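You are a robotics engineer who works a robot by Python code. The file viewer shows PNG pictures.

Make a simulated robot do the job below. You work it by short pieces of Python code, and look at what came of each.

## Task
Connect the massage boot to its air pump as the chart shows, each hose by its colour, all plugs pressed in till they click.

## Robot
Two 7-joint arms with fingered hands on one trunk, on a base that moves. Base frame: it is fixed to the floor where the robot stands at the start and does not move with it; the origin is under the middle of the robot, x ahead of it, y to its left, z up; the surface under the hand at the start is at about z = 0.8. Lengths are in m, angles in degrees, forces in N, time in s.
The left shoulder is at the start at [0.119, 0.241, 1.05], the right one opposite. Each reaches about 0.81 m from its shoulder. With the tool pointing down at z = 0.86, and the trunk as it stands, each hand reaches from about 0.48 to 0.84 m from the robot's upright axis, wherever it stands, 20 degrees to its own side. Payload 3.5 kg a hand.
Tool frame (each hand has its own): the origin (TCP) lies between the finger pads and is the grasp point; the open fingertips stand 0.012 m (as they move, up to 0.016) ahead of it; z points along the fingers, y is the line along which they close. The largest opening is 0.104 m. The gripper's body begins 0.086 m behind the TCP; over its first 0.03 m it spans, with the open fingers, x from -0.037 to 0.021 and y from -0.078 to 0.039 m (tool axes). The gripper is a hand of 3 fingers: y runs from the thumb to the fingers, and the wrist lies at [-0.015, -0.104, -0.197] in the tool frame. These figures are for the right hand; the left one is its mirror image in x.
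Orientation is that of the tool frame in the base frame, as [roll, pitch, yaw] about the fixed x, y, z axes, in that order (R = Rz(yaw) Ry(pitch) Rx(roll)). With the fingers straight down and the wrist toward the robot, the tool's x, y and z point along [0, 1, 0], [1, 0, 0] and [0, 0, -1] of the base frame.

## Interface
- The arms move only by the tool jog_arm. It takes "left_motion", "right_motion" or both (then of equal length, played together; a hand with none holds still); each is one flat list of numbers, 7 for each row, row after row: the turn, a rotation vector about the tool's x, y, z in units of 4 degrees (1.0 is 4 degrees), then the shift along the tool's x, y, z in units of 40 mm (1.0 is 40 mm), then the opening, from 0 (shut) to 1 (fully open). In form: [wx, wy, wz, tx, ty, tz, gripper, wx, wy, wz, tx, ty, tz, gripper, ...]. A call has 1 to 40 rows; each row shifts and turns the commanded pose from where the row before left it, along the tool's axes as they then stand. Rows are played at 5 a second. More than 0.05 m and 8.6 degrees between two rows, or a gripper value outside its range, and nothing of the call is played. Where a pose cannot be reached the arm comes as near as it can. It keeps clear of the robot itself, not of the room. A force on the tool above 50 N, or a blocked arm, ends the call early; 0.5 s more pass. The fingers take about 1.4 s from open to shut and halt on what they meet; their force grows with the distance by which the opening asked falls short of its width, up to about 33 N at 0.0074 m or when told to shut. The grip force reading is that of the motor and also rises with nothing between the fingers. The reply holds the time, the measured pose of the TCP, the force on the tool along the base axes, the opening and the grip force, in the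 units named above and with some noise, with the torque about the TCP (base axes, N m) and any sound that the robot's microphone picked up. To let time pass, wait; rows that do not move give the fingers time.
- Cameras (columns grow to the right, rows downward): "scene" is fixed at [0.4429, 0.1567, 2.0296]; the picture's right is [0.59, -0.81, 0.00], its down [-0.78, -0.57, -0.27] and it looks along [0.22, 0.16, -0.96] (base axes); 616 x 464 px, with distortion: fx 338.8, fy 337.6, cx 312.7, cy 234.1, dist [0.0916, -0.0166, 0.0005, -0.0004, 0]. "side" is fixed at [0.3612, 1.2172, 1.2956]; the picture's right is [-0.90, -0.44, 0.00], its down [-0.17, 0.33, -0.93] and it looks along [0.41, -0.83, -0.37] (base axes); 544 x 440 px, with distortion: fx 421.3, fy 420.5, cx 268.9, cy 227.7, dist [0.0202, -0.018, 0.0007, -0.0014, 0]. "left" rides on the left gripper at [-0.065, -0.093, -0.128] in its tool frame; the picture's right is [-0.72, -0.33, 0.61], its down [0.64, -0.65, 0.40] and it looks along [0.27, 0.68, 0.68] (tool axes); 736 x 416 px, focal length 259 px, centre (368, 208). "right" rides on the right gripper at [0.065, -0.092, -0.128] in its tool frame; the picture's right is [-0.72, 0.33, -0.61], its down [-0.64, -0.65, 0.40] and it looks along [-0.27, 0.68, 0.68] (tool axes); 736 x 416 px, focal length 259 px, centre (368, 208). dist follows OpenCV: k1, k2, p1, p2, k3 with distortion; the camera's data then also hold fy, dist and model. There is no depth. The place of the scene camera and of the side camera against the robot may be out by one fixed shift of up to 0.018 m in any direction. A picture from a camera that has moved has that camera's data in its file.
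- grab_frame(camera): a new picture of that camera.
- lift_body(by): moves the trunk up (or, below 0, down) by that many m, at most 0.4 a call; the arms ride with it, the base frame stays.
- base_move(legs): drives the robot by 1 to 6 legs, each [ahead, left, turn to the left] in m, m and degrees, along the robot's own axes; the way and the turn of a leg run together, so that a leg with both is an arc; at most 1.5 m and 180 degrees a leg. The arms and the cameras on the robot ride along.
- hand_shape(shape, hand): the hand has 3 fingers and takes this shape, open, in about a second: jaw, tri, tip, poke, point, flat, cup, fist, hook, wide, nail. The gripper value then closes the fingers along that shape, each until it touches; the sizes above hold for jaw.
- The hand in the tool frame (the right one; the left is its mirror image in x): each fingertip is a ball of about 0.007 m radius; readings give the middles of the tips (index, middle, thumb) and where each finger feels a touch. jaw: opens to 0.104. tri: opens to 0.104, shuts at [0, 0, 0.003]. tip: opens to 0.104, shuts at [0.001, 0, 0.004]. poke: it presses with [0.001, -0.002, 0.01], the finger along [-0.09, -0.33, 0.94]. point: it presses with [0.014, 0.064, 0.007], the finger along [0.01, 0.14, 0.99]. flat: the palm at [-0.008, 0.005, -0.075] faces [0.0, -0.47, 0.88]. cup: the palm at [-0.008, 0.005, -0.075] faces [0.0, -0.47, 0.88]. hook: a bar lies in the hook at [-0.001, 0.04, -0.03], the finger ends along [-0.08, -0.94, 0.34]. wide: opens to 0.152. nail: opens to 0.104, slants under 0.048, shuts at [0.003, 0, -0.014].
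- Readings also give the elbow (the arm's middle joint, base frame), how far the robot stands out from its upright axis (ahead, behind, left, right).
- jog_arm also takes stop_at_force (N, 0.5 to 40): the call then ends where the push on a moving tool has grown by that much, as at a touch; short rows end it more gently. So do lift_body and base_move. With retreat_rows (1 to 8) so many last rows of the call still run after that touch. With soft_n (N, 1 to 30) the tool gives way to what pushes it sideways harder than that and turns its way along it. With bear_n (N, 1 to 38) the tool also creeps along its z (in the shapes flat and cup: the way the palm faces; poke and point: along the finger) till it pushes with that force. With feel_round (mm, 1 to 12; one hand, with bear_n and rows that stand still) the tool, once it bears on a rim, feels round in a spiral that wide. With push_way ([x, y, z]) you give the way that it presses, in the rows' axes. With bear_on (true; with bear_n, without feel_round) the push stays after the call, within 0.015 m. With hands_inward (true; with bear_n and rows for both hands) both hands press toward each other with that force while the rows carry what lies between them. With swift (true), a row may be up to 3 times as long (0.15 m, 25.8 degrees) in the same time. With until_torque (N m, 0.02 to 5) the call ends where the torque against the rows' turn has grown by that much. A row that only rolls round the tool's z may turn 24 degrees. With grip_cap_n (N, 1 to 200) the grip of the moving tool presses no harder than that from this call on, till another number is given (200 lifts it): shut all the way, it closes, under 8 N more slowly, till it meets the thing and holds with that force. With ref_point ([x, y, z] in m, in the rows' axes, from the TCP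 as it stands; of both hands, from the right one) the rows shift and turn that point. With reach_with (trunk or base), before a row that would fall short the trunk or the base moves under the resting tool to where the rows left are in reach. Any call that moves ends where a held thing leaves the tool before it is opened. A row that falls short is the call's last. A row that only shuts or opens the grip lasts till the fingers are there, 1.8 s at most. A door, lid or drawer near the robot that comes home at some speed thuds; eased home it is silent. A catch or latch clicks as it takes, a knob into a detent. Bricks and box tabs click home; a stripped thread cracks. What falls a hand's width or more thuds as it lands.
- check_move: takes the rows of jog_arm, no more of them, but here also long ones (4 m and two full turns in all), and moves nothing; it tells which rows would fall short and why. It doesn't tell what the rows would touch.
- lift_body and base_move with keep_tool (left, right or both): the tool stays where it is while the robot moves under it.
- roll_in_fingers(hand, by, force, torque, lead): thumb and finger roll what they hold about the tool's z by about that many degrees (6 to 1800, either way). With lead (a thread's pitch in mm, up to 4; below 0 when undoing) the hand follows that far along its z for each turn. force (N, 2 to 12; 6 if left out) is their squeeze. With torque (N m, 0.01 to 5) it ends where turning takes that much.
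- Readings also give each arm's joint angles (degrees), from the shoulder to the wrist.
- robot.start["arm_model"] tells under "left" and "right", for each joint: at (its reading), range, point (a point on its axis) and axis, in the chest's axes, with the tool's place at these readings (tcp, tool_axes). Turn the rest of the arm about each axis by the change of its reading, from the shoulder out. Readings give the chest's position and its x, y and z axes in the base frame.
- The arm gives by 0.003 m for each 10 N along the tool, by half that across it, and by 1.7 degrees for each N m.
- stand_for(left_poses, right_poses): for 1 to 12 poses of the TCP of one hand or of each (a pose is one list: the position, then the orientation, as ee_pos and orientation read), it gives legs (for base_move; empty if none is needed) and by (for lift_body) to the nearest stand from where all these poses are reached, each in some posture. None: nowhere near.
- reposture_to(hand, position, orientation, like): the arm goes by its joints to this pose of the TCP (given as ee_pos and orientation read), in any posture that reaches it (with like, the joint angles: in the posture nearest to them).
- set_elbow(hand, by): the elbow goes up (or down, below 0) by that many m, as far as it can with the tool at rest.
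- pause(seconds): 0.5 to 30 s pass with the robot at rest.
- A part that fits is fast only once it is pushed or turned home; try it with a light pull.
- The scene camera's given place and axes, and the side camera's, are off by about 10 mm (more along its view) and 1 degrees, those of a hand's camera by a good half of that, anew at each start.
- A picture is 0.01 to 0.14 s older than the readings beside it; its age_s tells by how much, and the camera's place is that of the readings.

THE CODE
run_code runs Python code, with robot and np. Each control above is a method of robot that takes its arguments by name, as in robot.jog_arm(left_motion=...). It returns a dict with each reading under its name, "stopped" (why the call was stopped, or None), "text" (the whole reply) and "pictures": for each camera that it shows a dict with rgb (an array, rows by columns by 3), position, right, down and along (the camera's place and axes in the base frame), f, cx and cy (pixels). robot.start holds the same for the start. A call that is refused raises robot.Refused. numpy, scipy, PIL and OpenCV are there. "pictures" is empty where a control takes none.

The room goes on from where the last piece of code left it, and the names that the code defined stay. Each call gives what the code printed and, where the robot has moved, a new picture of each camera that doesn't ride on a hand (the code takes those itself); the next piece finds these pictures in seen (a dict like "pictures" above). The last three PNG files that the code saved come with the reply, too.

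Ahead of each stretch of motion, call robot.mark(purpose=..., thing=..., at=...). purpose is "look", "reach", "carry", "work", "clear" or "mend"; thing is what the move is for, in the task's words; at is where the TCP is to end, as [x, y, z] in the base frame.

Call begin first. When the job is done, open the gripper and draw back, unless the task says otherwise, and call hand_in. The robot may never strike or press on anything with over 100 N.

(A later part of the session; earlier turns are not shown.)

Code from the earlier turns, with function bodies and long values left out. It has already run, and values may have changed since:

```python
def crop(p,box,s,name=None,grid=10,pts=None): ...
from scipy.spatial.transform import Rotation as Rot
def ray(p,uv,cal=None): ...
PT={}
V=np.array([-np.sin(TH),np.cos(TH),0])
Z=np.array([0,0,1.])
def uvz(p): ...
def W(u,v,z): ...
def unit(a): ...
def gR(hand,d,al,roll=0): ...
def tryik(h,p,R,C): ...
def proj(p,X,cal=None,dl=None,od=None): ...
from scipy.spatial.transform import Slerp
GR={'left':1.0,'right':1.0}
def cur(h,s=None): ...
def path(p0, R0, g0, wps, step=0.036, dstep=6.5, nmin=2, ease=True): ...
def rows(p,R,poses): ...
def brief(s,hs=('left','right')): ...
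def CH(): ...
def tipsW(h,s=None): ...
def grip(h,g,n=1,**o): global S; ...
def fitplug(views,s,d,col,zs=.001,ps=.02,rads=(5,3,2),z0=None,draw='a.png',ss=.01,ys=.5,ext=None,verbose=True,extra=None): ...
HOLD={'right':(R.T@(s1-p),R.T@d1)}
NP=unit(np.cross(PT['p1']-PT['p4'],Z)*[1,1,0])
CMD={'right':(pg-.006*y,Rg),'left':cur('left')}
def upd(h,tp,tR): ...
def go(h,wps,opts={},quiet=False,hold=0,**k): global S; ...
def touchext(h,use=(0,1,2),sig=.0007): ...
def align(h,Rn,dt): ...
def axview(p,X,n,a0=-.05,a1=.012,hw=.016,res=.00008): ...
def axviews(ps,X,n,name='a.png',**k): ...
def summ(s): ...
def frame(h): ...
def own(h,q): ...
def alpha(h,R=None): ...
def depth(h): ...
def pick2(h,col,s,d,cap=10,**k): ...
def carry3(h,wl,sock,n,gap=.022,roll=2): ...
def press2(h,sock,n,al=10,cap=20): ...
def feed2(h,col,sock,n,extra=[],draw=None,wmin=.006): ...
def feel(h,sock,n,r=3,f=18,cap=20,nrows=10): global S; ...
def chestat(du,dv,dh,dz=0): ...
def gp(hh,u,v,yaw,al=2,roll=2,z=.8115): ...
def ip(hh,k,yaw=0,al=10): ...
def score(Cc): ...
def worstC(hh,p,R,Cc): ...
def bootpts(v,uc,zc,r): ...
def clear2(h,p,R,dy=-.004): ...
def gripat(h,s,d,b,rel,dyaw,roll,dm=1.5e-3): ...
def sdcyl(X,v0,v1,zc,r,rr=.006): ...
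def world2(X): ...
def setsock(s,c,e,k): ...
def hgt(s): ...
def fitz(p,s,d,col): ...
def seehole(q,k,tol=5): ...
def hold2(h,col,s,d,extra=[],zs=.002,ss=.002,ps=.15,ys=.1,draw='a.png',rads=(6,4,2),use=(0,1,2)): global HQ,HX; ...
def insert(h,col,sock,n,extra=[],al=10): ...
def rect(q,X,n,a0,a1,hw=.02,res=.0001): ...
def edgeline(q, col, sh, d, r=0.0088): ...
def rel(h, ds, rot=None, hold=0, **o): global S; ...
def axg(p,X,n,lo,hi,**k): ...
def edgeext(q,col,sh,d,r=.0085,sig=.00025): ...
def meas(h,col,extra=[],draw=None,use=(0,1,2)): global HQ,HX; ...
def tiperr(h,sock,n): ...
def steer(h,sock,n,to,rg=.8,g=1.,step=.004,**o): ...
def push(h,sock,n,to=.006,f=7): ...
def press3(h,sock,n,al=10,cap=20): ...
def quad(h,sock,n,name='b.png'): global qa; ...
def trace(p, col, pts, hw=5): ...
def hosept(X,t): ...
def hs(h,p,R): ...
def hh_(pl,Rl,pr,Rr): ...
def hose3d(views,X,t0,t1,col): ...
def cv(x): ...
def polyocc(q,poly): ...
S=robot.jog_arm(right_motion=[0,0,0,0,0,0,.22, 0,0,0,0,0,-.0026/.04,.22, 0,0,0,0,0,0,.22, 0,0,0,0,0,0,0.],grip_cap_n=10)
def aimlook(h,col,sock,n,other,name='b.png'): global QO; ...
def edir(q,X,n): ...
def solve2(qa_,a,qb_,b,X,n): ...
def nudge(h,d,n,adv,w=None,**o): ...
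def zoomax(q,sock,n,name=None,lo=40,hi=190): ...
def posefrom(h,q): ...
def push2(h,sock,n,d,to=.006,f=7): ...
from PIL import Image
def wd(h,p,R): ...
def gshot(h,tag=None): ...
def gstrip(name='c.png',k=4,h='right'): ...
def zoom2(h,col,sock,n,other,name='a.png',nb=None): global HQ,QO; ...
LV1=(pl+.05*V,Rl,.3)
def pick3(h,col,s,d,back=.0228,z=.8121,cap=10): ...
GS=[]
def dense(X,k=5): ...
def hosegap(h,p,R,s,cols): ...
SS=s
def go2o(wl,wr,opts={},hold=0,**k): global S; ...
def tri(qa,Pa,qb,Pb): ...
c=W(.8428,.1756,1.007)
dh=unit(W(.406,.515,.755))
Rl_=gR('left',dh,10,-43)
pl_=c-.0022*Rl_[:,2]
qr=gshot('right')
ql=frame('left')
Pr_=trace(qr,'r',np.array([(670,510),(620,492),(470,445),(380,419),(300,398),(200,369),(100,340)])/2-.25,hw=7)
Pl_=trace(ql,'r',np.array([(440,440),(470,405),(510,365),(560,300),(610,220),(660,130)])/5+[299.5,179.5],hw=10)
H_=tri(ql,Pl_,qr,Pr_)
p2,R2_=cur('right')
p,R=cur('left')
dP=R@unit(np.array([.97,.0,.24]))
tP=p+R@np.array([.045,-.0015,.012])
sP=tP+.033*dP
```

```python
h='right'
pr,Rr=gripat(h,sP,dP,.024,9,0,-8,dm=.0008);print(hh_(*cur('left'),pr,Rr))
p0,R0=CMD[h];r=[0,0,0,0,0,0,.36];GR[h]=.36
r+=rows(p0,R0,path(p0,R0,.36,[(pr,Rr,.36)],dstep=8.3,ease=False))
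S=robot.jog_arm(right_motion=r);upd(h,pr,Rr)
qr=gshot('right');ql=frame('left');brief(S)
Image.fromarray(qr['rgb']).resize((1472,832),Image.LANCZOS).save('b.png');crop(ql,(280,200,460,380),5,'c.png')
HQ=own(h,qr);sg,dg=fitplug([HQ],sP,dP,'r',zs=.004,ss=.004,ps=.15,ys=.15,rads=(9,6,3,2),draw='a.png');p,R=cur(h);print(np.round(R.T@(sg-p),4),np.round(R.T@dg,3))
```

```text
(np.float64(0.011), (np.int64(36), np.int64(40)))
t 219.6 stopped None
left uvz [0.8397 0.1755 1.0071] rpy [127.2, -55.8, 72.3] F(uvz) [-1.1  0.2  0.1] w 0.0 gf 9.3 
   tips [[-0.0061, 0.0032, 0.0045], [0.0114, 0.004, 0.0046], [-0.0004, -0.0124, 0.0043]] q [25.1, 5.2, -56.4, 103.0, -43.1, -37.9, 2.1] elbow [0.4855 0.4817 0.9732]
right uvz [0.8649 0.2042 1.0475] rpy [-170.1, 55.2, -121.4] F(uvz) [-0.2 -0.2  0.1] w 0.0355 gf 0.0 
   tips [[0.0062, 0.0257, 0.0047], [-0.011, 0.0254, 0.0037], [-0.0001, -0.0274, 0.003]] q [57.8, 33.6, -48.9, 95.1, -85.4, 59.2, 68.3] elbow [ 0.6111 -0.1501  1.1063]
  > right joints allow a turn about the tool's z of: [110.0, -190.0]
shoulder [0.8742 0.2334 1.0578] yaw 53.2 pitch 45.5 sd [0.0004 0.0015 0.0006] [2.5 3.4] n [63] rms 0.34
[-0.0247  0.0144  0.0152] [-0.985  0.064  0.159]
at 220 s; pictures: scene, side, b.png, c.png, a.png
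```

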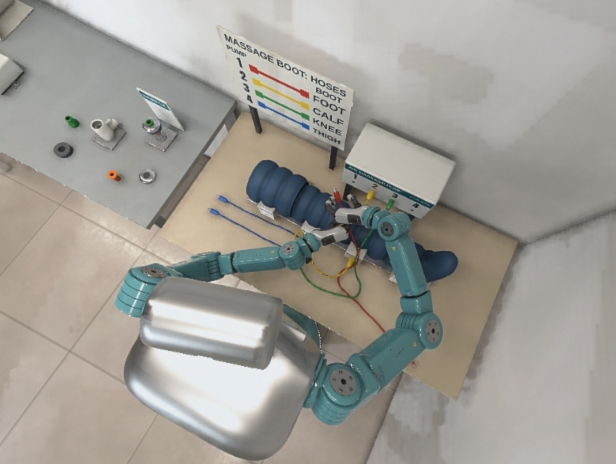

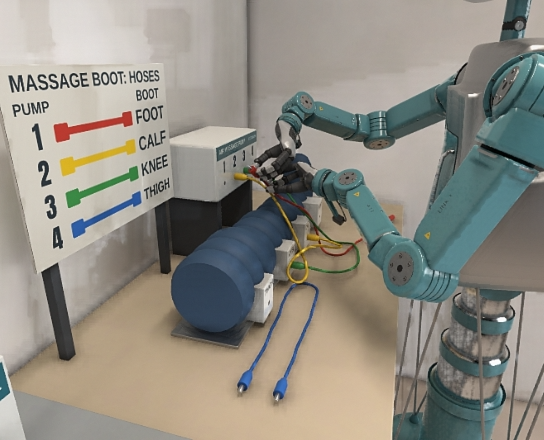

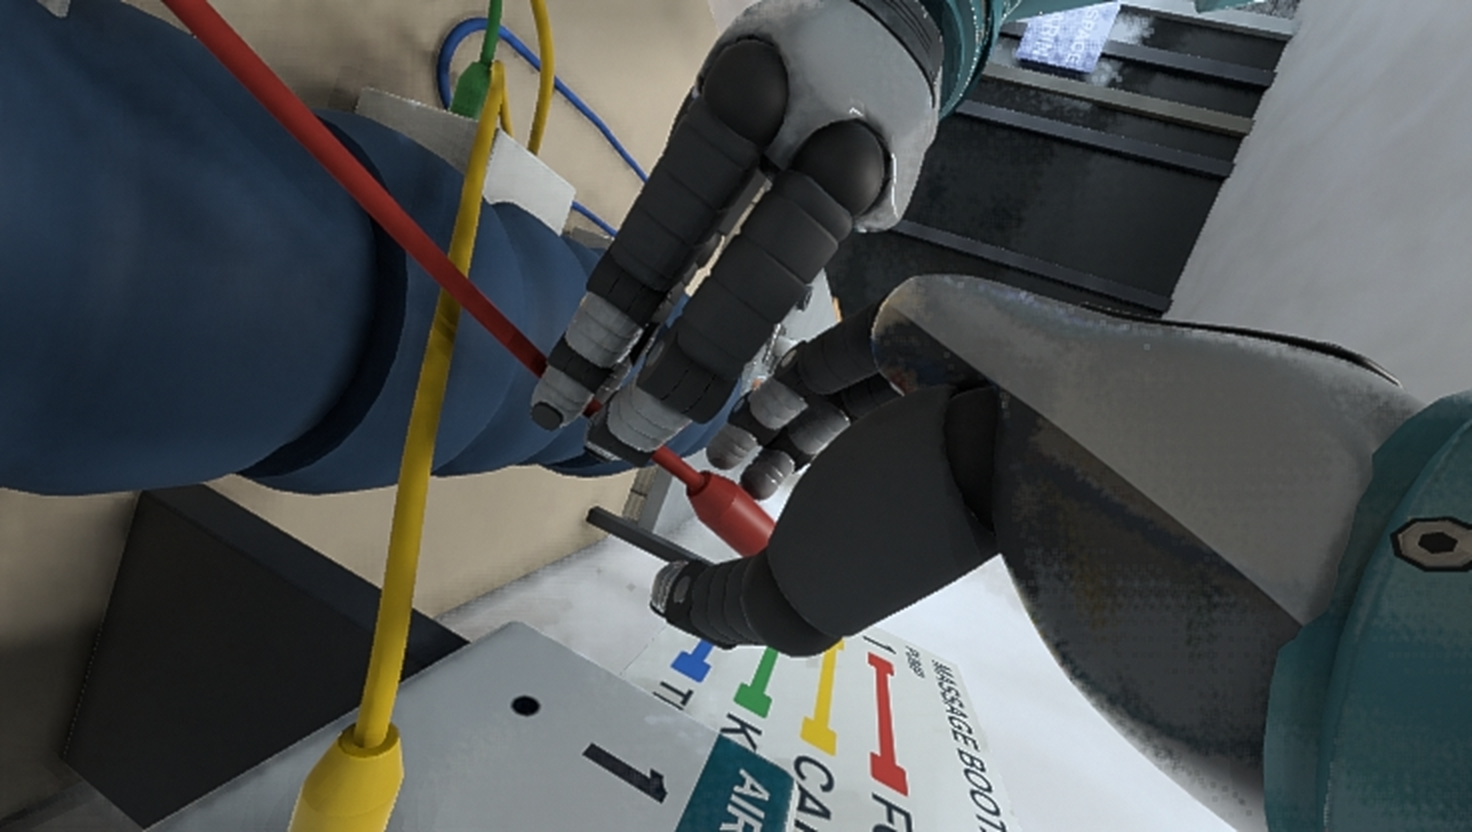

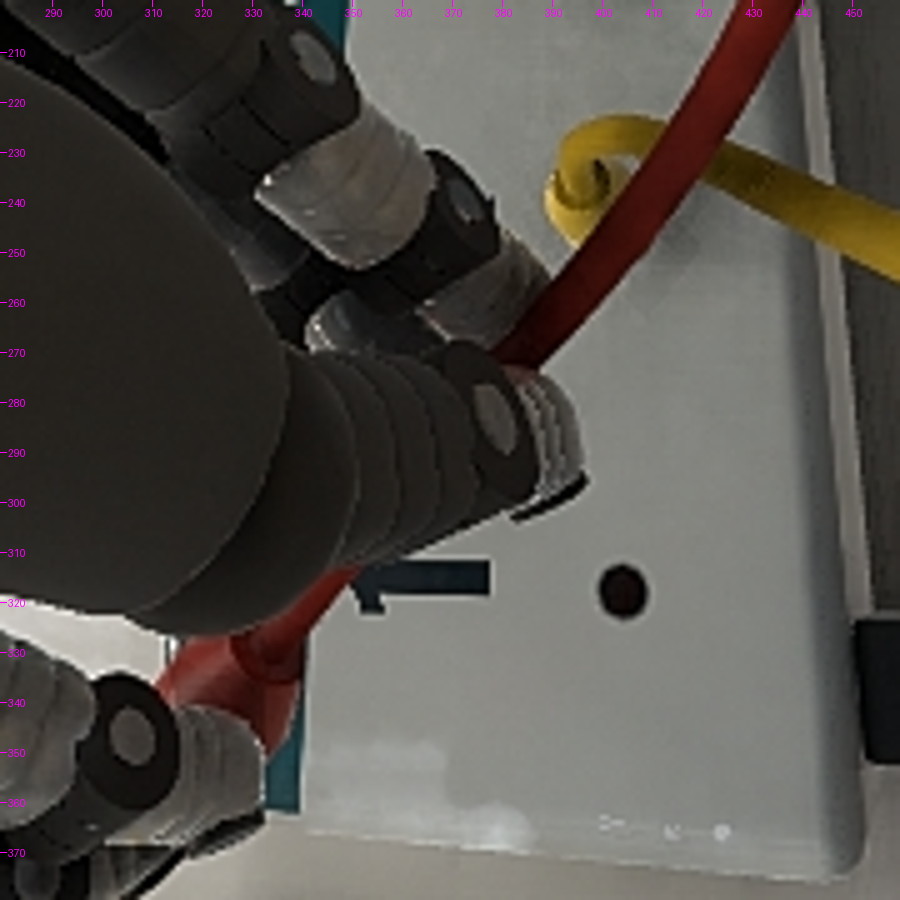

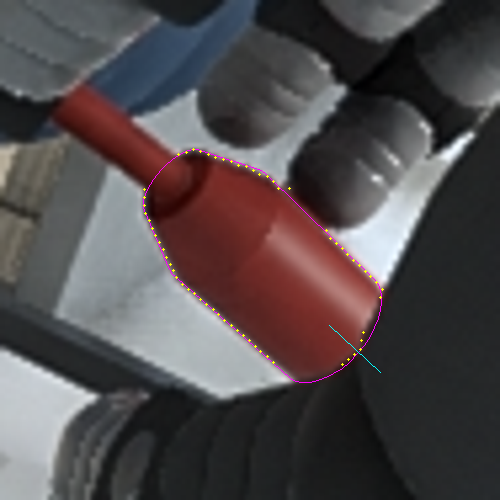

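```python
def tri1(obs):
    A=np.zeros((3,3));b=np.zeros(3)
    for q,x in obs:
        t,d=ray(q,np.array(x,float));M=np.eye(3)-np.outer(d,d);A+=M;b+=M@t
    X=np.linalg.solve(A,b);print('   res px',[np.round(proj(q,X)[0]-x,1) for q,x in obs]);return X
tl=proj(HQ,sg-.033*dg)[0];print(tl,proj(ql,sg-.033*dg))
T_=tri1([(HQ,tl),(ql,(333.2,329.5))]);print(uvz(T_),'in right frame',np.round(R.T@(T_-p),4))
crop(ql,(300,300,370,370),12,'a.png',pts=[proj(ql,T_)[0],proj(ql,sg-.033*dg)[0]]+list(proj(ql,tipsW('right'))))
pl,Rl=cur('left');print('left frame',np.round(Rl.T@(T_-pl),4),np.round(Rl.T@dg,3))
crop(seen['side'],(235,150,305,205),14,'b.png',pts=[proj(dict(seen['side'],name='side'),x)[0] for x in(T_,T_+.033*dg,T_+.048*dg)])
```

```text
[348.3357 240.8069] [[337.4781 334.7032]]
   res px [array([ 1.4, -0.1]), array([ 1.4, -0.5])]
[0.8591 0.2116 1.036 ] in right frame [0.0083 0.0105 0.0065]
left frame [ 0.0469 -0.0131  0.0119] [ 0.977 -0.055  0.207]
at 220 s; pictures: a.png, b.png
```

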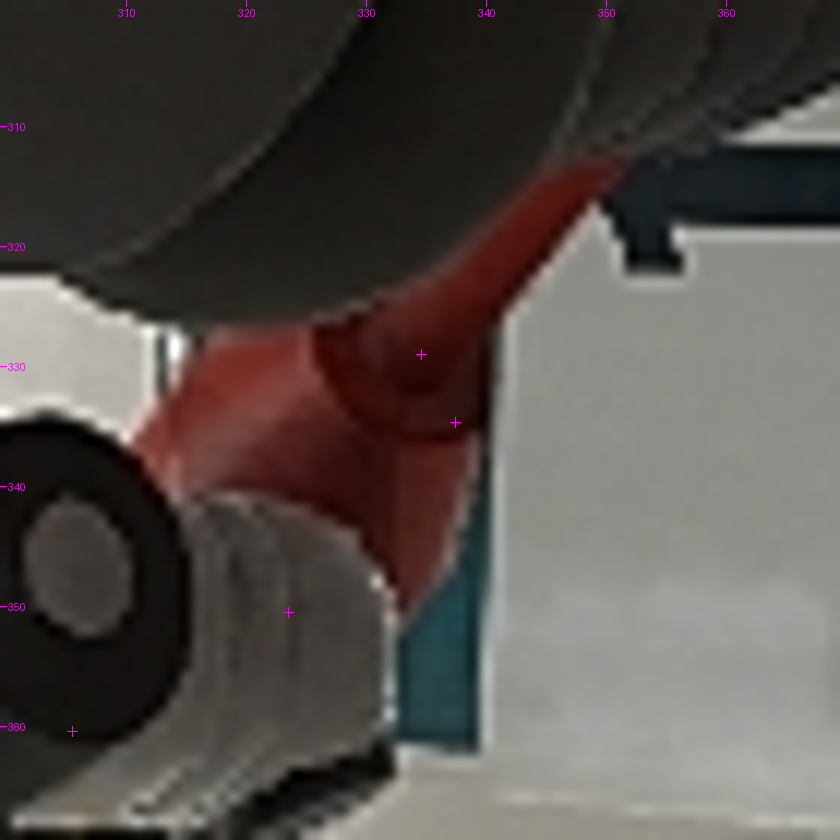

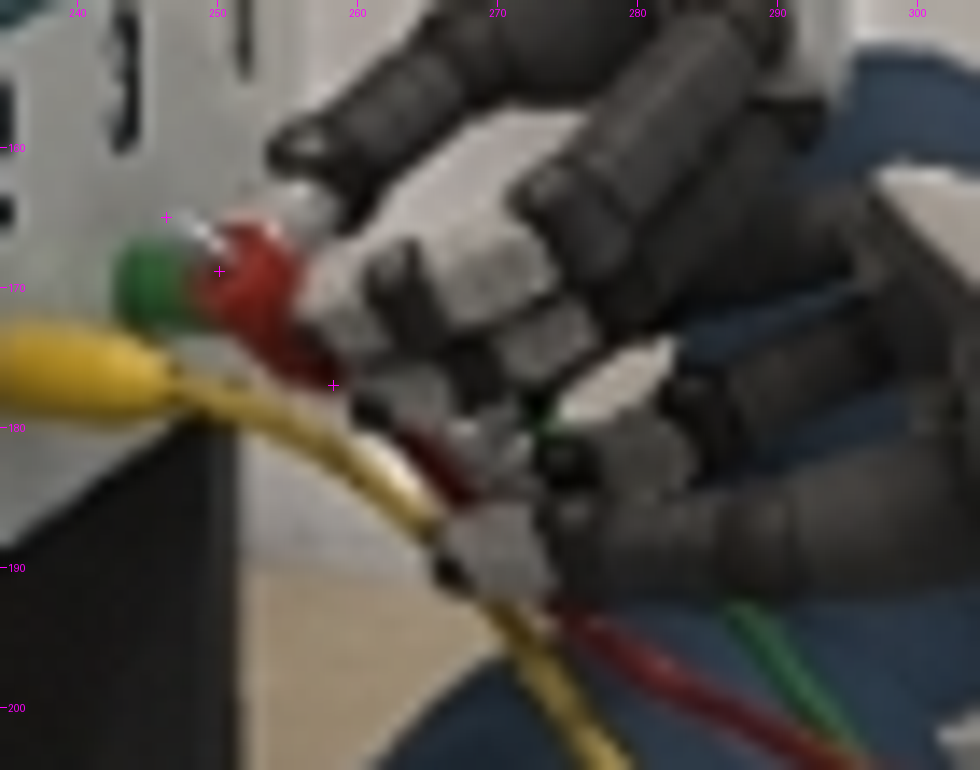

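```python
p,R=cur(h);tP=p+R@np.array([.008,.011,.008]);dP=dg;sP=tP+.033*dP
pr,Rr=gripat(h,sP,dP,.0235,9,3,-8,dm=.001);print(hh_(*cur('left'),pr,Rr),np.round(R.T@(pr-p),4),np.round(Rr.T@(sP-pr),4),np.round(Rr.T@dP,3))
go(h,[(pr,Rr,.3)],quiet=True)
grip(h,0.,grip_cap_n=8)
sg,dg=hold2(h,'r',sP,dP,zs=.003,ss=.003,ys=.15,rads=(7,4,2));GS.append((S['clock'],HQ['rgb'],None));gstrip()
```

```text
(np.float64(0.012), (np.int64(1), np.int64(41))) [-0.0014  0.0115  0.0083] [-0.0232 -0.0009  0.005 ] [-0.986 -0.036  0.161]
t 222.4 stopped None
right uvz [0.8627 0.2167 1.0442] rpy [-169.7, 54.6, -113.1] F(uvz) [ 0.2 -0.9 -0.3] w 0.0101 gf 8.6 
   tips [[0.0059, 0.0102, 0.0041], [-0.012, 0.0125, 0.0041], [0.0002, -0.0142, 0.0027]] q [60.0, 29.7, -49.2, 87.7, -79.8, 65.8, 58.5] elbow [ 0.6226 -0.1289  1.1128]
  > left_mean force: [-0.04, -0.32, -0.04]
  > right_mean force: [0.01, -0.07, 0.1]
  > right_touch: [[0.0045, 0.0075, 0.0011], [-0.0114, 0.0082, 0.0018], [-0.0004, -0.0092, 0.0028]]
  > right joints allow a turn about the tool's z of: [80.0, -180.0]
shoulder [0.8716 0.2291 1.0604] yaw 52.7 pitch 41.9 sd [0.0006 0.001  0.0012] [3.4 4. ] n [26] rms 0.60
hold (array([-0.022 , -0.0006,  0.0032]), array([-0.9732, -0.0363,  0.2271])) rel alpha 13.1 (behind shoulder, depth, touch depth) mm [(27.0, 7.1, 3.0), (10.0, 3.2, 2.3), (21.0, 4.4, -0.1)] w 0.0101
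at 223 s; pictures: scene, side, a.png, c.png
```

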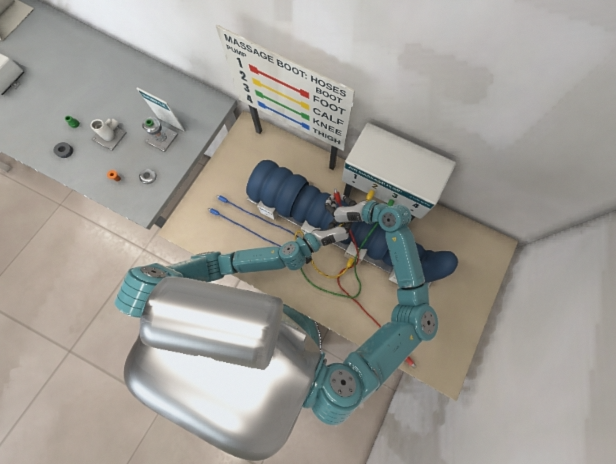

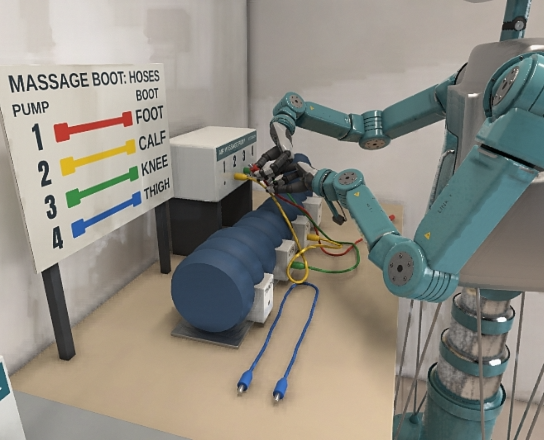

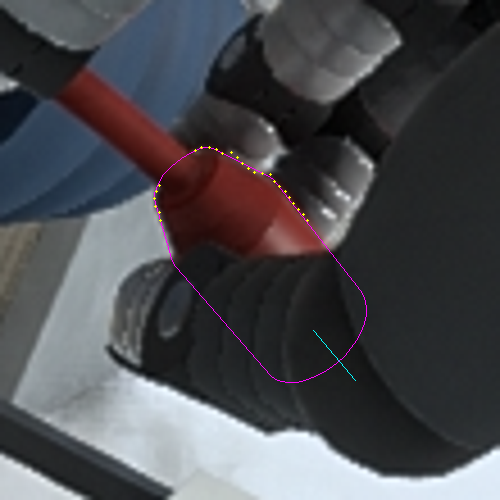

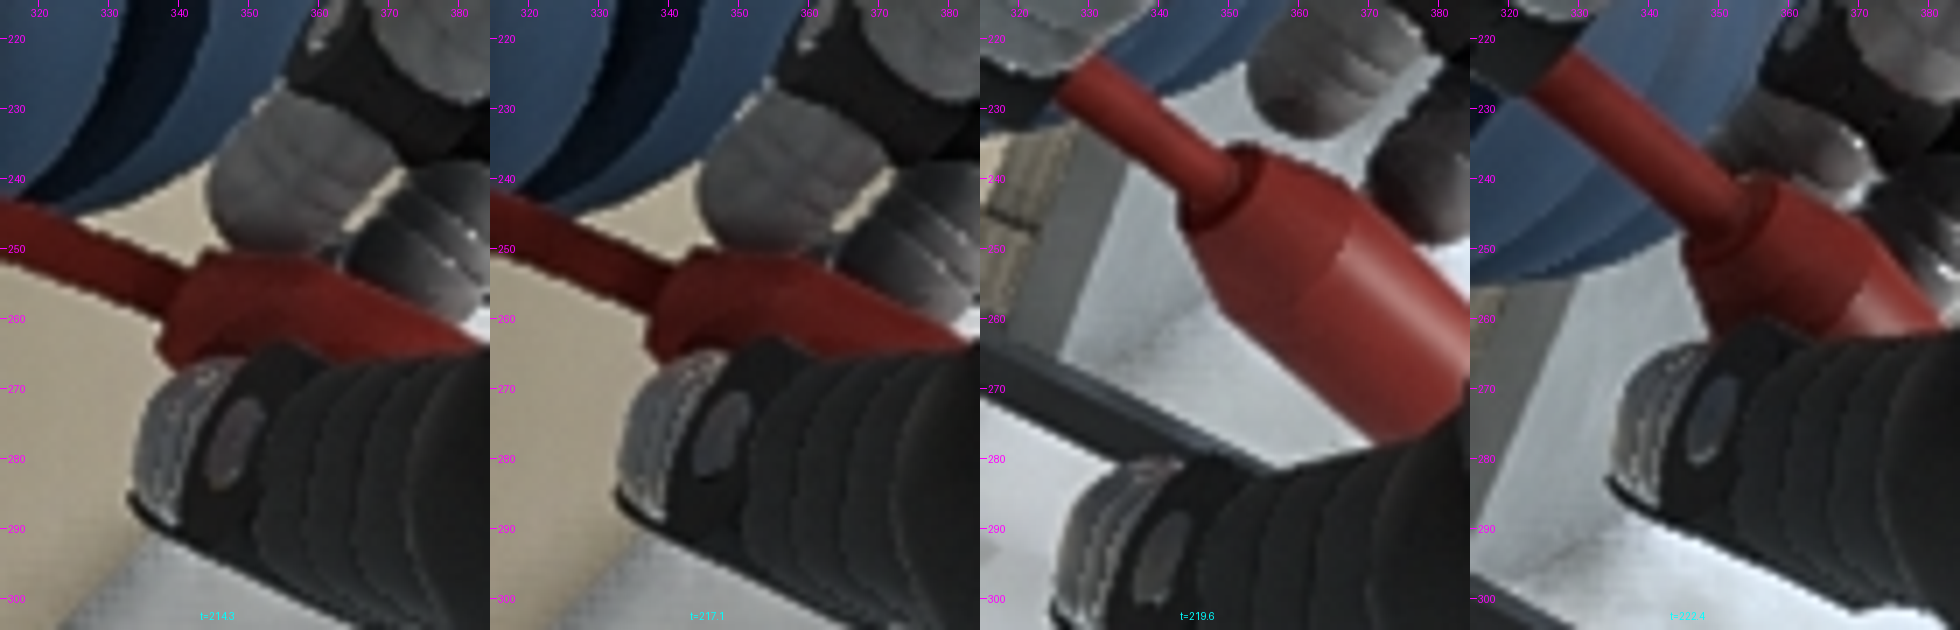

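```python
p,R=cur(h);d=R@np.array([.0015,0,-.0038]);GR[h]=.2
rel(h,[0*d,d])
grip(h,0.,grip_cap_n=8)
sg,dg=hold2(h,'r',sg,dg,zs=.003,ss=.003,ys=.15,rads=(6,4,2));GS.append((S['clock'],HQ['rgb'],None));gstrip()
```

```text
t 224.8 stopped None
right uvz [0.8603 0.2131 1.0433] rpy [-169.7, 54.6, -113.2] F(uvz) [-0.9 -0.4  0.8] w 0.0206 gf 0.1 
   tips [[0.0064, 0.0169, 0.0032], [-0.0103, 0.0169, 0.0038], [-0.0004, -0.0176, 0.0023]] q [59.7, 30.3, -49.1, 88.6, -79.6, 65.7, 58.7] elbow [ 0.6228 -0.1335  1.1128]
  > right joints allow a turn about the tool's z of: [80.0, -180.0]
   moved [-0.0024 -0.0036 -0.0009]
t 225.7 stopped None
right uvz [0.8602 0.2135 1.0431] rpy [-169.7, 54.6, -113.1] F(uvz) [-0.7 -0.1  0.1] w 0.0114 gf 5.5 
   tips [[0.0065, 0.0127, 0.0039], [-0.0117, 0.0152, 0.004], [0.0003, -0.0152, 0.0029]] q [59.7, 30.3, -49.1, 88.6, -79.6, 65.8, 58.7] elbow [ 0.6228 -0.1335  1.1128]
  > left_mean force: [0.15, -0.17, 0.24]
  > right_mean force: [0.02, 0.04, 0.27]
  > right_touch: [[0.0036, 0.0069, 0.0042], [-0.0102, 0.0087, 0.0041], [0.0001, -0.0089, 0.0031]]
  > right joints allow a turn about the tool's z of: [80.0, -180.0]
shoulder [0.8707 0.2282 1.0588] yaw 54.0 pitch 43.1 sd [0.0007 0.0011 0.0013] [3.6 4.2] n [24] rms 0.42
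hold (array([-0.0232, -0.0003,  0.0057]), array([-0.9787, -0.0214,  0.204 ])) rel alpha 11.8 (behind shoulder, depth, touch depth) mm [(30.0, 4.3, -0.3), (12.0, 0.8, -0.1), (23.0, 2.0, -0.2)] w 0.0114
at 226 s; pictures: scene, side, a.png, c.png
```

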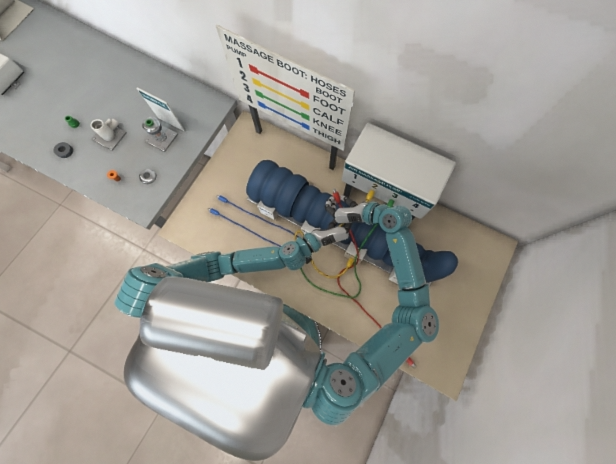

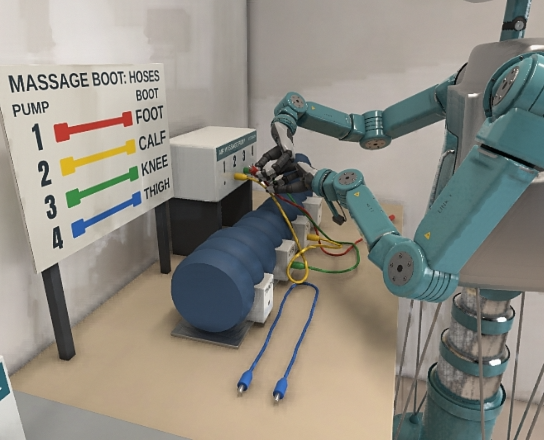

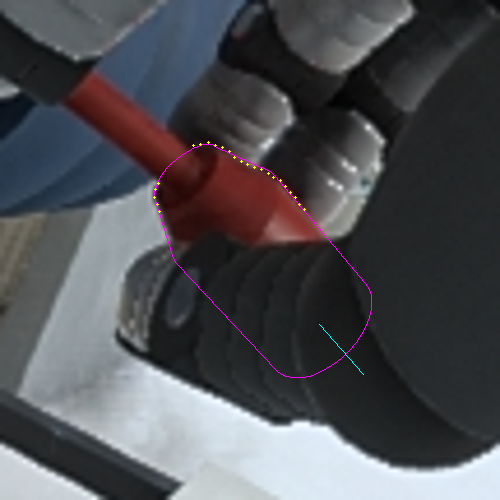

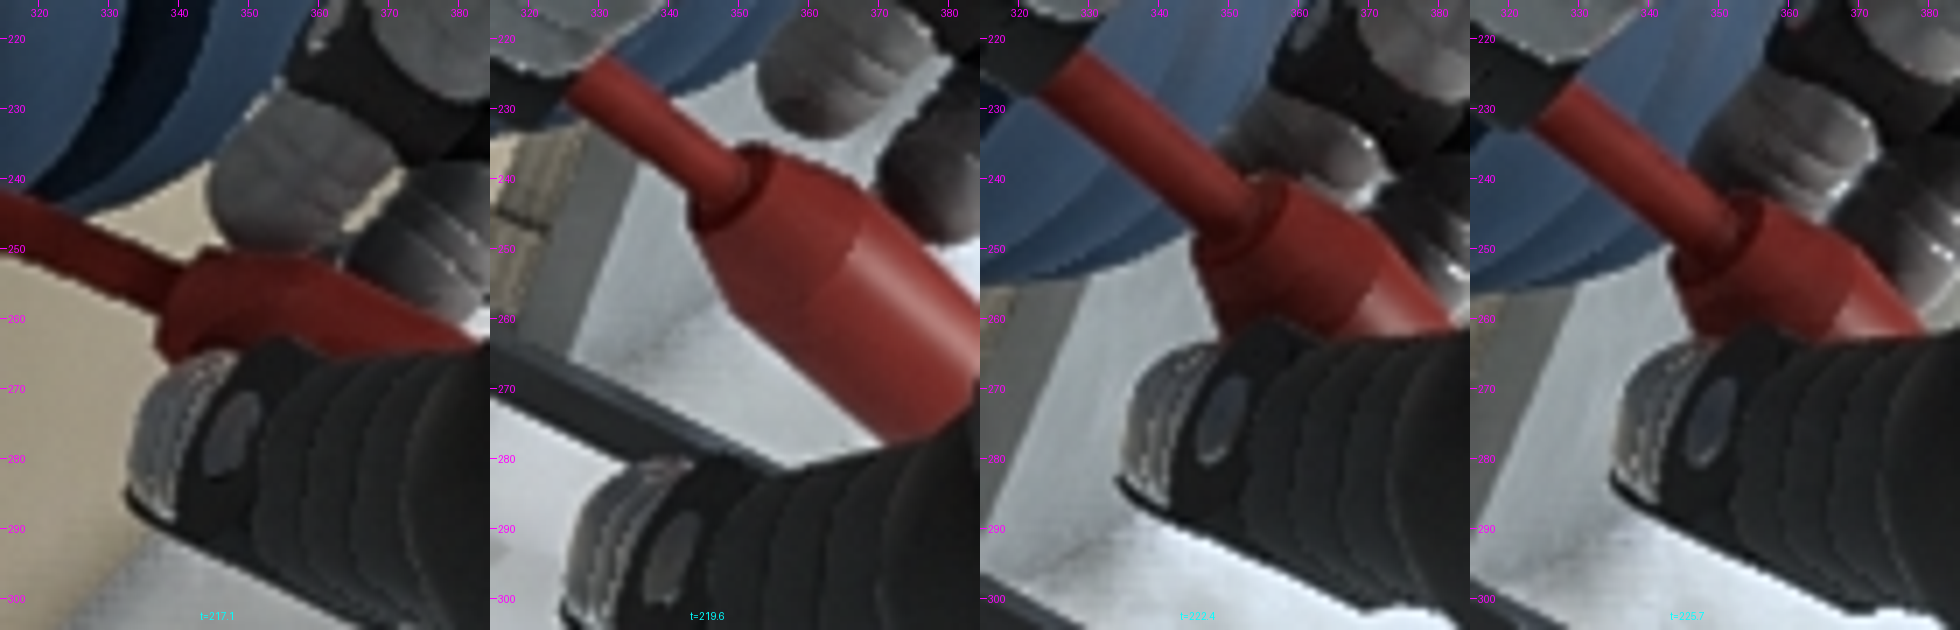

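```python
pl,Rl=CMD['left'];sl=Slerp([0,1],Rot.from_matrix([LV1[1],Rl]))
wlft=[(pl-.033*Rl[:,2],Rl,.3),(W(.785,.225,1.015),sl(.85).as_matrix(),.3),(W(.825,.31,1.06),sl(.4).as_matrix(),.3),LV1]
Ri=align(h,gR(h,NP,11,0),unit(NP-.02*Z-.02*V));tipt=PT['p1']-.007*NP;pi_=tipt-Ri@(HOLD[h][0]+.015*HOLD[h][1])
p0,R0=CMD[h];sr=Slerp([0,1],Rot.from_matrix([R0,Ri]))
wr=[(W(.885,.208,1.035),sr(.6).as_matrix(),0),(pi_,Ri,0)]
kw=dict(step=.044,dstep=8)
Pl=[(pl,Rl,.3)]*2+path(pl,Rl,.3,wlft,**kw);Pr=[(p0,R0,0)]*4+path(p0,R0,0,wr,**kw);n=max(len(Pl),len(Pr));print(len(Pl),len(Pr));Pl+=[Pl[-1]]*(n-len(Pl));Pr+=[Pr[-1]]*(n-len(Pr))
print(np.round(np.array([[hh_(a[0],a[1],b[0],b[1])[0],clear2('left',a[0],a[1])[2],hosegap('left',a[0],a[1],SS,'yg'),clear2('right',b[0],b[1])[0],hosegap('right',b[0],b[1],SS,'yg')] for a,b in zip(Pl,Pr)]).T,3))
rr=dict(left_motion=rows(pl,Rl,Pl),right_motion=rows(p0,R0,Pr));print(robot.check_move(**rr)['text'],uvz(pi_))
```

```text
14 15
[[0.008 0.008 0.008 0.011 0.009 0.007 0.014 0.025 0.03  0.032 0.035 0.043 0.05  0.054 0.056]
 [0.055 0.055 0.064 0.077 0.081 0.081 0.087 0.096 0.109 0.121 0.138 0.159 0.174 0.181 0.181]
 [0.02  0.02  0.031 0.051 0.067 0.082 0.103 0.126 0.145 0.156 0.168 0.177 0.183 0.185 0.185]
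 [0.066 0.066 0.066 0.066 0.066 0.064 0.061 0.058 0.055 0.052 0.049 0.044 0.035 0.03  0.027]
 [0.06  0.06  0.06  0.06  0.06  0.058 0.055 0.052 0.049 0.046 0.042 0.038 0.034 0.031 0.03 ]]
every row is in reach
left fingertips at the last pose, as now bent (base frame): [[0.847, 0.436, 1.116], [0.86, 0.43, 1.126], [0.859, 0.447, 1.117]]
right fingertips at the last pose, as now bent (base frame): [[0.86, 0.346, 1.009], [0.877, 0.351, 1.012], [0.87, 0.32, 1.011]] [0.9073 0.2031 1.0126]
at 226 s; pictures: scene, side
```

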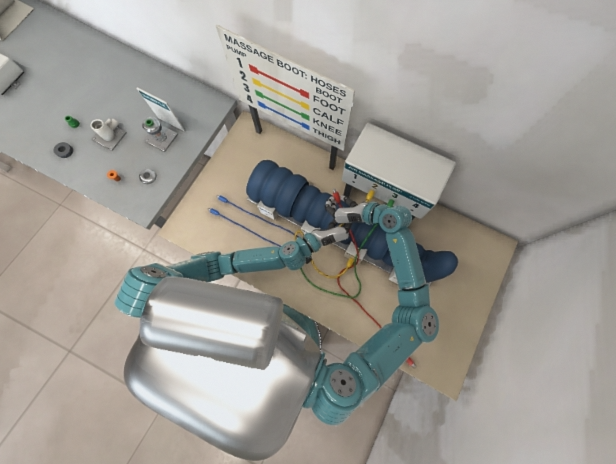

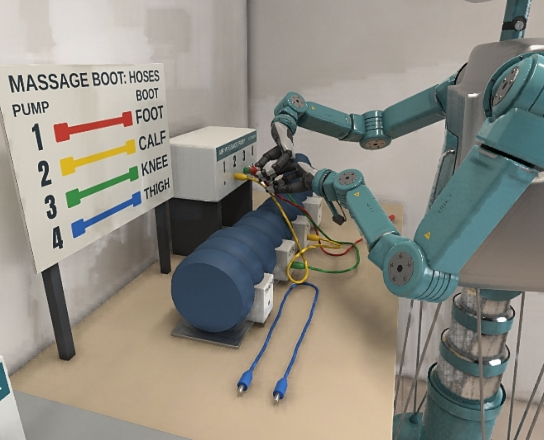

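```python
Pr=[(p0,R0,0)]*2+path(p0,R0,0,wr,**kw);Pl=Pl[:14];Pr+=[Pr[-1]]*(14-len(Pr))
print([hh_(a[0],a[1],b[0],b[1])[0] for a,b in zip(Pl,Pr)])
robot.mark(purpose='carry',thing='red hose plug to pump socket 1',at=[float(x) for x in pi_])
S=robot.jog_arm(left_motion=rows(pl,Rl,Pl),right_motion=rows(p0,R0,Pr));GR['left']=.3;upd('left',*LV1[:2]);upd('right',pi_,Ri)
qr=gshot(h);QO=frame('left');brief(S)
def fit1(h,col,q,extra=[],use=(0,1,2),ps=.15):
    global HQ
    HQ=own(h,q);p,R=cur(h);s0,d0=p+R@HOLD[h][0],R@HOLD[h][1];te=touchext(h,use,sig=.001)
    sg,dg=fitplug([HQ]+extra,s0,d0,col,zs=.002,ss=.002,ps=ps,ys=.1,rads=(6,3),ext=te,draw=None,verbose=False);ee=edgeext(HQ,col,sg,dg)
    sg,dg=fitplug([HQ]+extra,sg,dg,col,zs=.002,ss=.002,ps=.08,ys=.08,rads=(2,),ext=lambda s,d:np.r_[te(s,d),ee(s,d)],draw=None)
    HOLD[h]=(R.T@(sg-p),R.T@dg);print('   turned %.1f'%np.degrees(np.arccos(min(1,dg@d0))),'rel alpha %.1f'%np.degrees(np.arcsin(HOLD[h][1][2])),[tuple(None if x is None else float(x) for x in t) for t in depth(h)]);return sg,dg
def zoom3(sock,n,name='a.png',nb=None):
    ims=[zoomax(QO,sock,n),axview(HQ,PT[sock],n,a0=-.058,a1=-.018,hw=.014,res=.00005)]+([axview(HQ,PT[nb],n,a0=-.012,a1=.01,hw=.014,res=.00005)] if nb else [])
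    im=Image.new('RGB',(sum(i.width for i in ims),560));x=0
    for i in ims: im.paste(i,(x,0));x+=i.width
    im.save(name)
sg,dg=fit1(h,'r',qr);print(uvz(tiperr(h,'p1',NP)[0]),tiperr(h,'p1',NP)[1]);gstrip();zoom3('p1',NP,nb='p2');axviews([HQ,QO],PT['p1'],NP,'b.png',a0=-.07,a1=.01)
```

```text
[np.float64(0.008), np.float64(0.008), np.float64(0.011), np.float64(0.02), np.float64(0.022), np.float64(0.021), np.float64(0.023), np.float64(0.031), np.float64(0.04), np.float64(0.046), np.float64(0.05), np.float64(0.052), np.float64(0.055), np.float64(0.056)]
t 230.1 stopped None
left uvz [0.9062 0.3103 1.1223] rpy [167.2, -37.4, -23.1] F(uvz) [ 0.2 -0.3  0.5] w 0.0314 gf 0.0 
   tips [[-0.0061, 0.0225, 0.0045], [0.0112, 0.0229, 0.0045], [-0.0002, -0.0232, 0.0028]] q [118.4, 16.0, -143.2, 57.4, 21.2, 67.0, 33.3] elbow [0.6469 0.5519 1.3464]
right uvz [0.9065 0.2035 1.0135] rpy [179.8, 10.4, -171.1] F(uvz) [ 0.5  1.2 -0.3] w 0.0115 gf 5.9 
   tips [[0.0061, 0.0117, 0.0038], [-0.0117, 0.0152, 0.004], [0.0001, -0.0142, 0.0034]] q [74.9, 18.3, -60.2, 67.1, -95.4, 70.5, 127.1] elbow [ 0.6685 -0.0674  1.1653]
  > right_touch: [[0.0037, 0.0072, 0.0032], [-0.011, 0.0082, 0.0035], [-0.0006, -0.0081, 0.0029]]
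  > left joints allow a turn about the tool's z of: [230.0, -70.0]
  > right joints allow a turn about the tool's z of: [30.0, -30.0]
   edge: n 18 span -22.5..-14.0 mm, tip off 2.6 mm, mid off 0.5 mm, slope 3.7 deg, rms 0.14
shoulder [0.9318 0.2049 1.0141] yaw 3.0 pitch 6.5 sd [0.0005 0.0008 0.0011] [2.  2.9] n [23] rms 0.41
   turned 8.7 rel alpha 3.9 [(31.0, 1.9, 0.6), (13.0, 0.9, 0.5), (26.0, 1.2, 0.5)]
[ 0.     -0.003  -0.0048] 0.02142548204098633
at 231 s; pictures: scene, side, c.png, b.png
```

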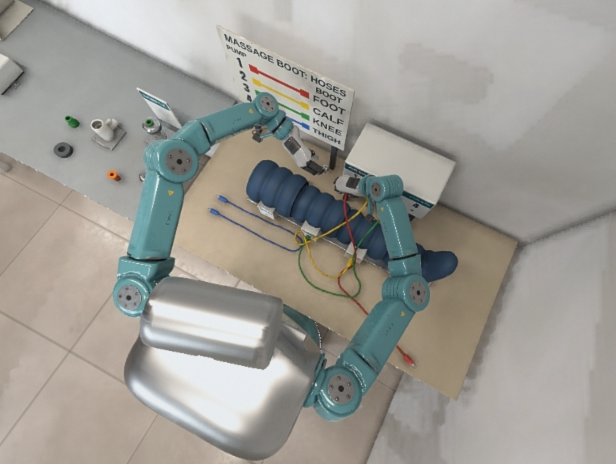

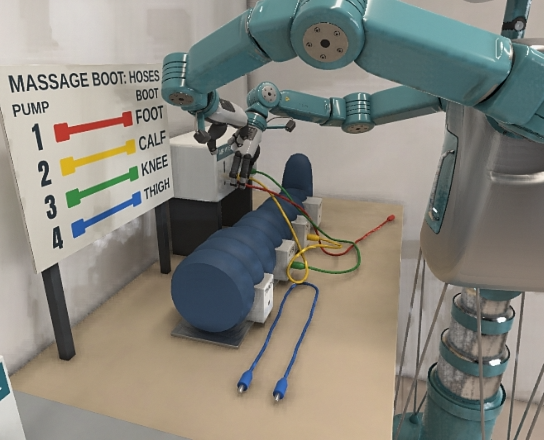

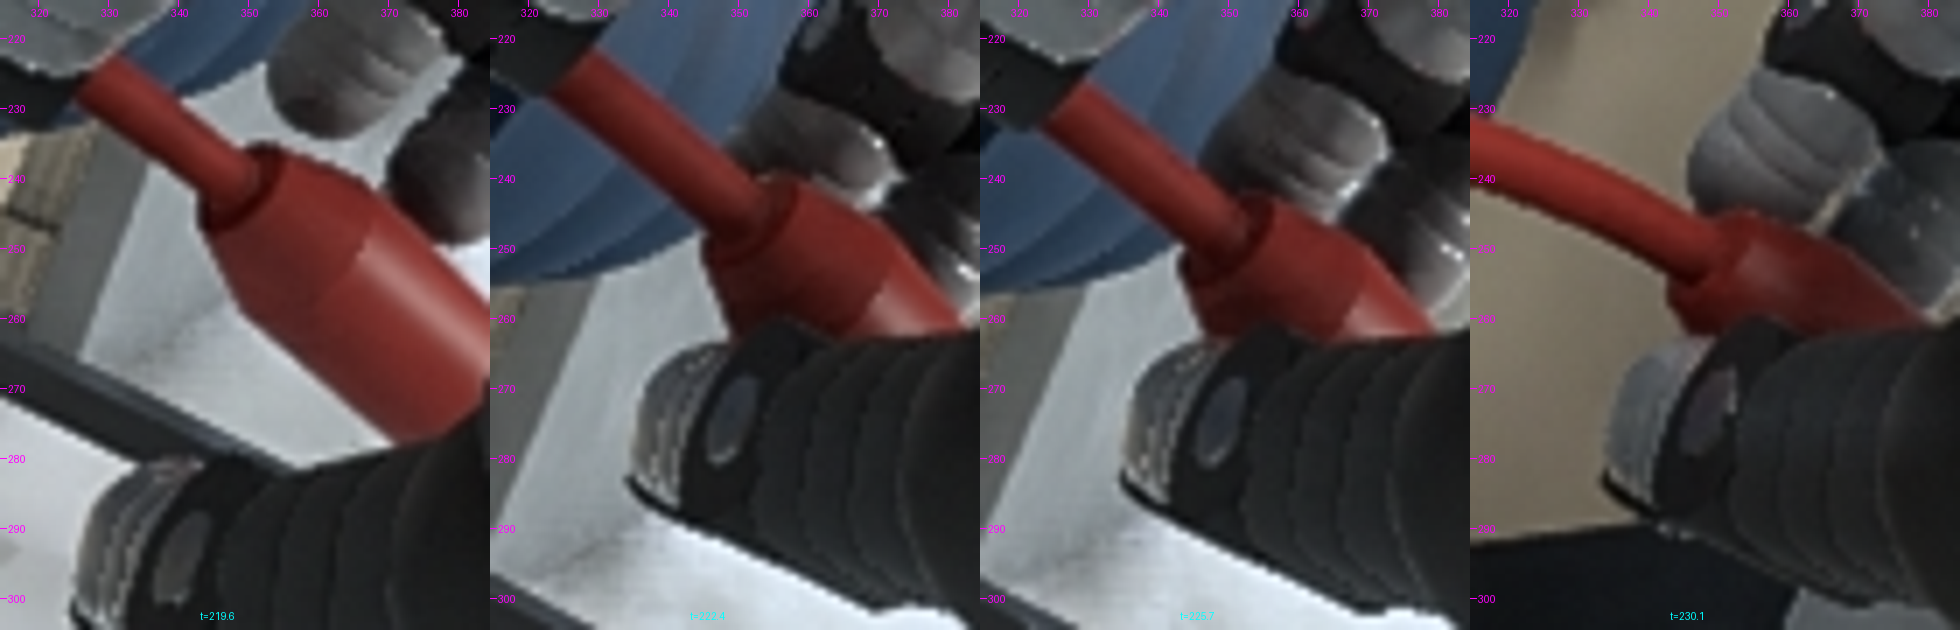

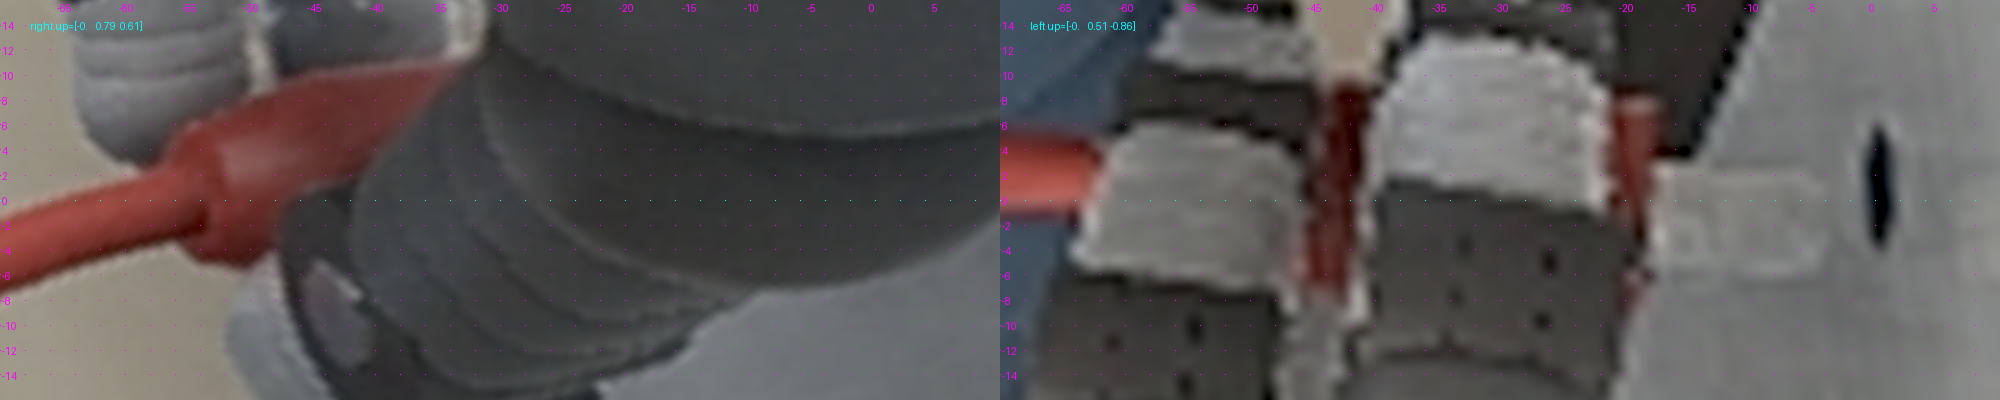

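```python
robot.mark(purpose='work',thing='red hose plug into pump socket 1',at=[float(x) for x in W(.930,.202,1.014)])
d=solve2(HQ,-4.8,QO,3.2,PT['p1'],NP)-.0005*Z;print(uvz(d))
nudge(h,d,NP,.0015,w=-np.radians(4)*np.cross(NP,Z)-np.radians(2)*Z,stop_at_force=5,grip_cap_n=10)
qr=gshot(h);QO=frame('left')
sg,dg=fit1(h,'r',qr);print(uvz(tiperr(h,'p1',NP)[0]),tiperr(h,'p1',NP)[1]);gstrip();zoom3('p1',NP,nb='p2',name='d.png');axviews([HQ,QO],PT['p1'],NP,'b.png',a0=-.07,a1=.01)
```

```text
[ 0.     -0.0022 -0.0055]
t 232.8 stopped None
right uvz [0.91   0.2025 1.0121] rpy [179.9, 6.3, -172.8] F(uvz) [-0.8 -0.3  1.2] w 0.0106 gf 6.9 
   tips [[0.0057, 0.0103, 0.0029], [-0.0105, 0.0151, 0.003], [0.0001, -0.0128, 0.0024]] q [75.9, 16.2, -60.0, 61.6, -93.6, 72.6, 127.2] elbow [ 0.6715 -0.0564  1.17  ]
  > right_touch: [[0.0025, 0.0064, 0.0042], [-0.0115, 0.0099, 0.0022], [-0.001, -0.0076, 0.0032]]
  > right joints allow a turn about the tool's z of: [30.0, -30.0]
   moved [ 0.0035 -0.001  -0.0014]
   edge: n 21 span -22.5..-12.5 mm, tip off 1.8 mm, mid off 0.5 mm, slope 2.2 deg, rms 0.05
shoulder [0.9364 0.2054 1.0126] yaw 6.4 pitch 5.3 sd [0.0005 0.0008 0.0012] [1.9 2.9] n [19] rms 0.29
   turned 5.9 rel alpha 1.0 [(31.0, 1.1, -1.3), (14.0, 0.9, 0.8), (28.0, 0.5, -0.8)]
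[ 0.     -0.0044 -0.003 ] 0.0167872980536203
at 234 s; pictures: scene, side, c.png, b.png
```

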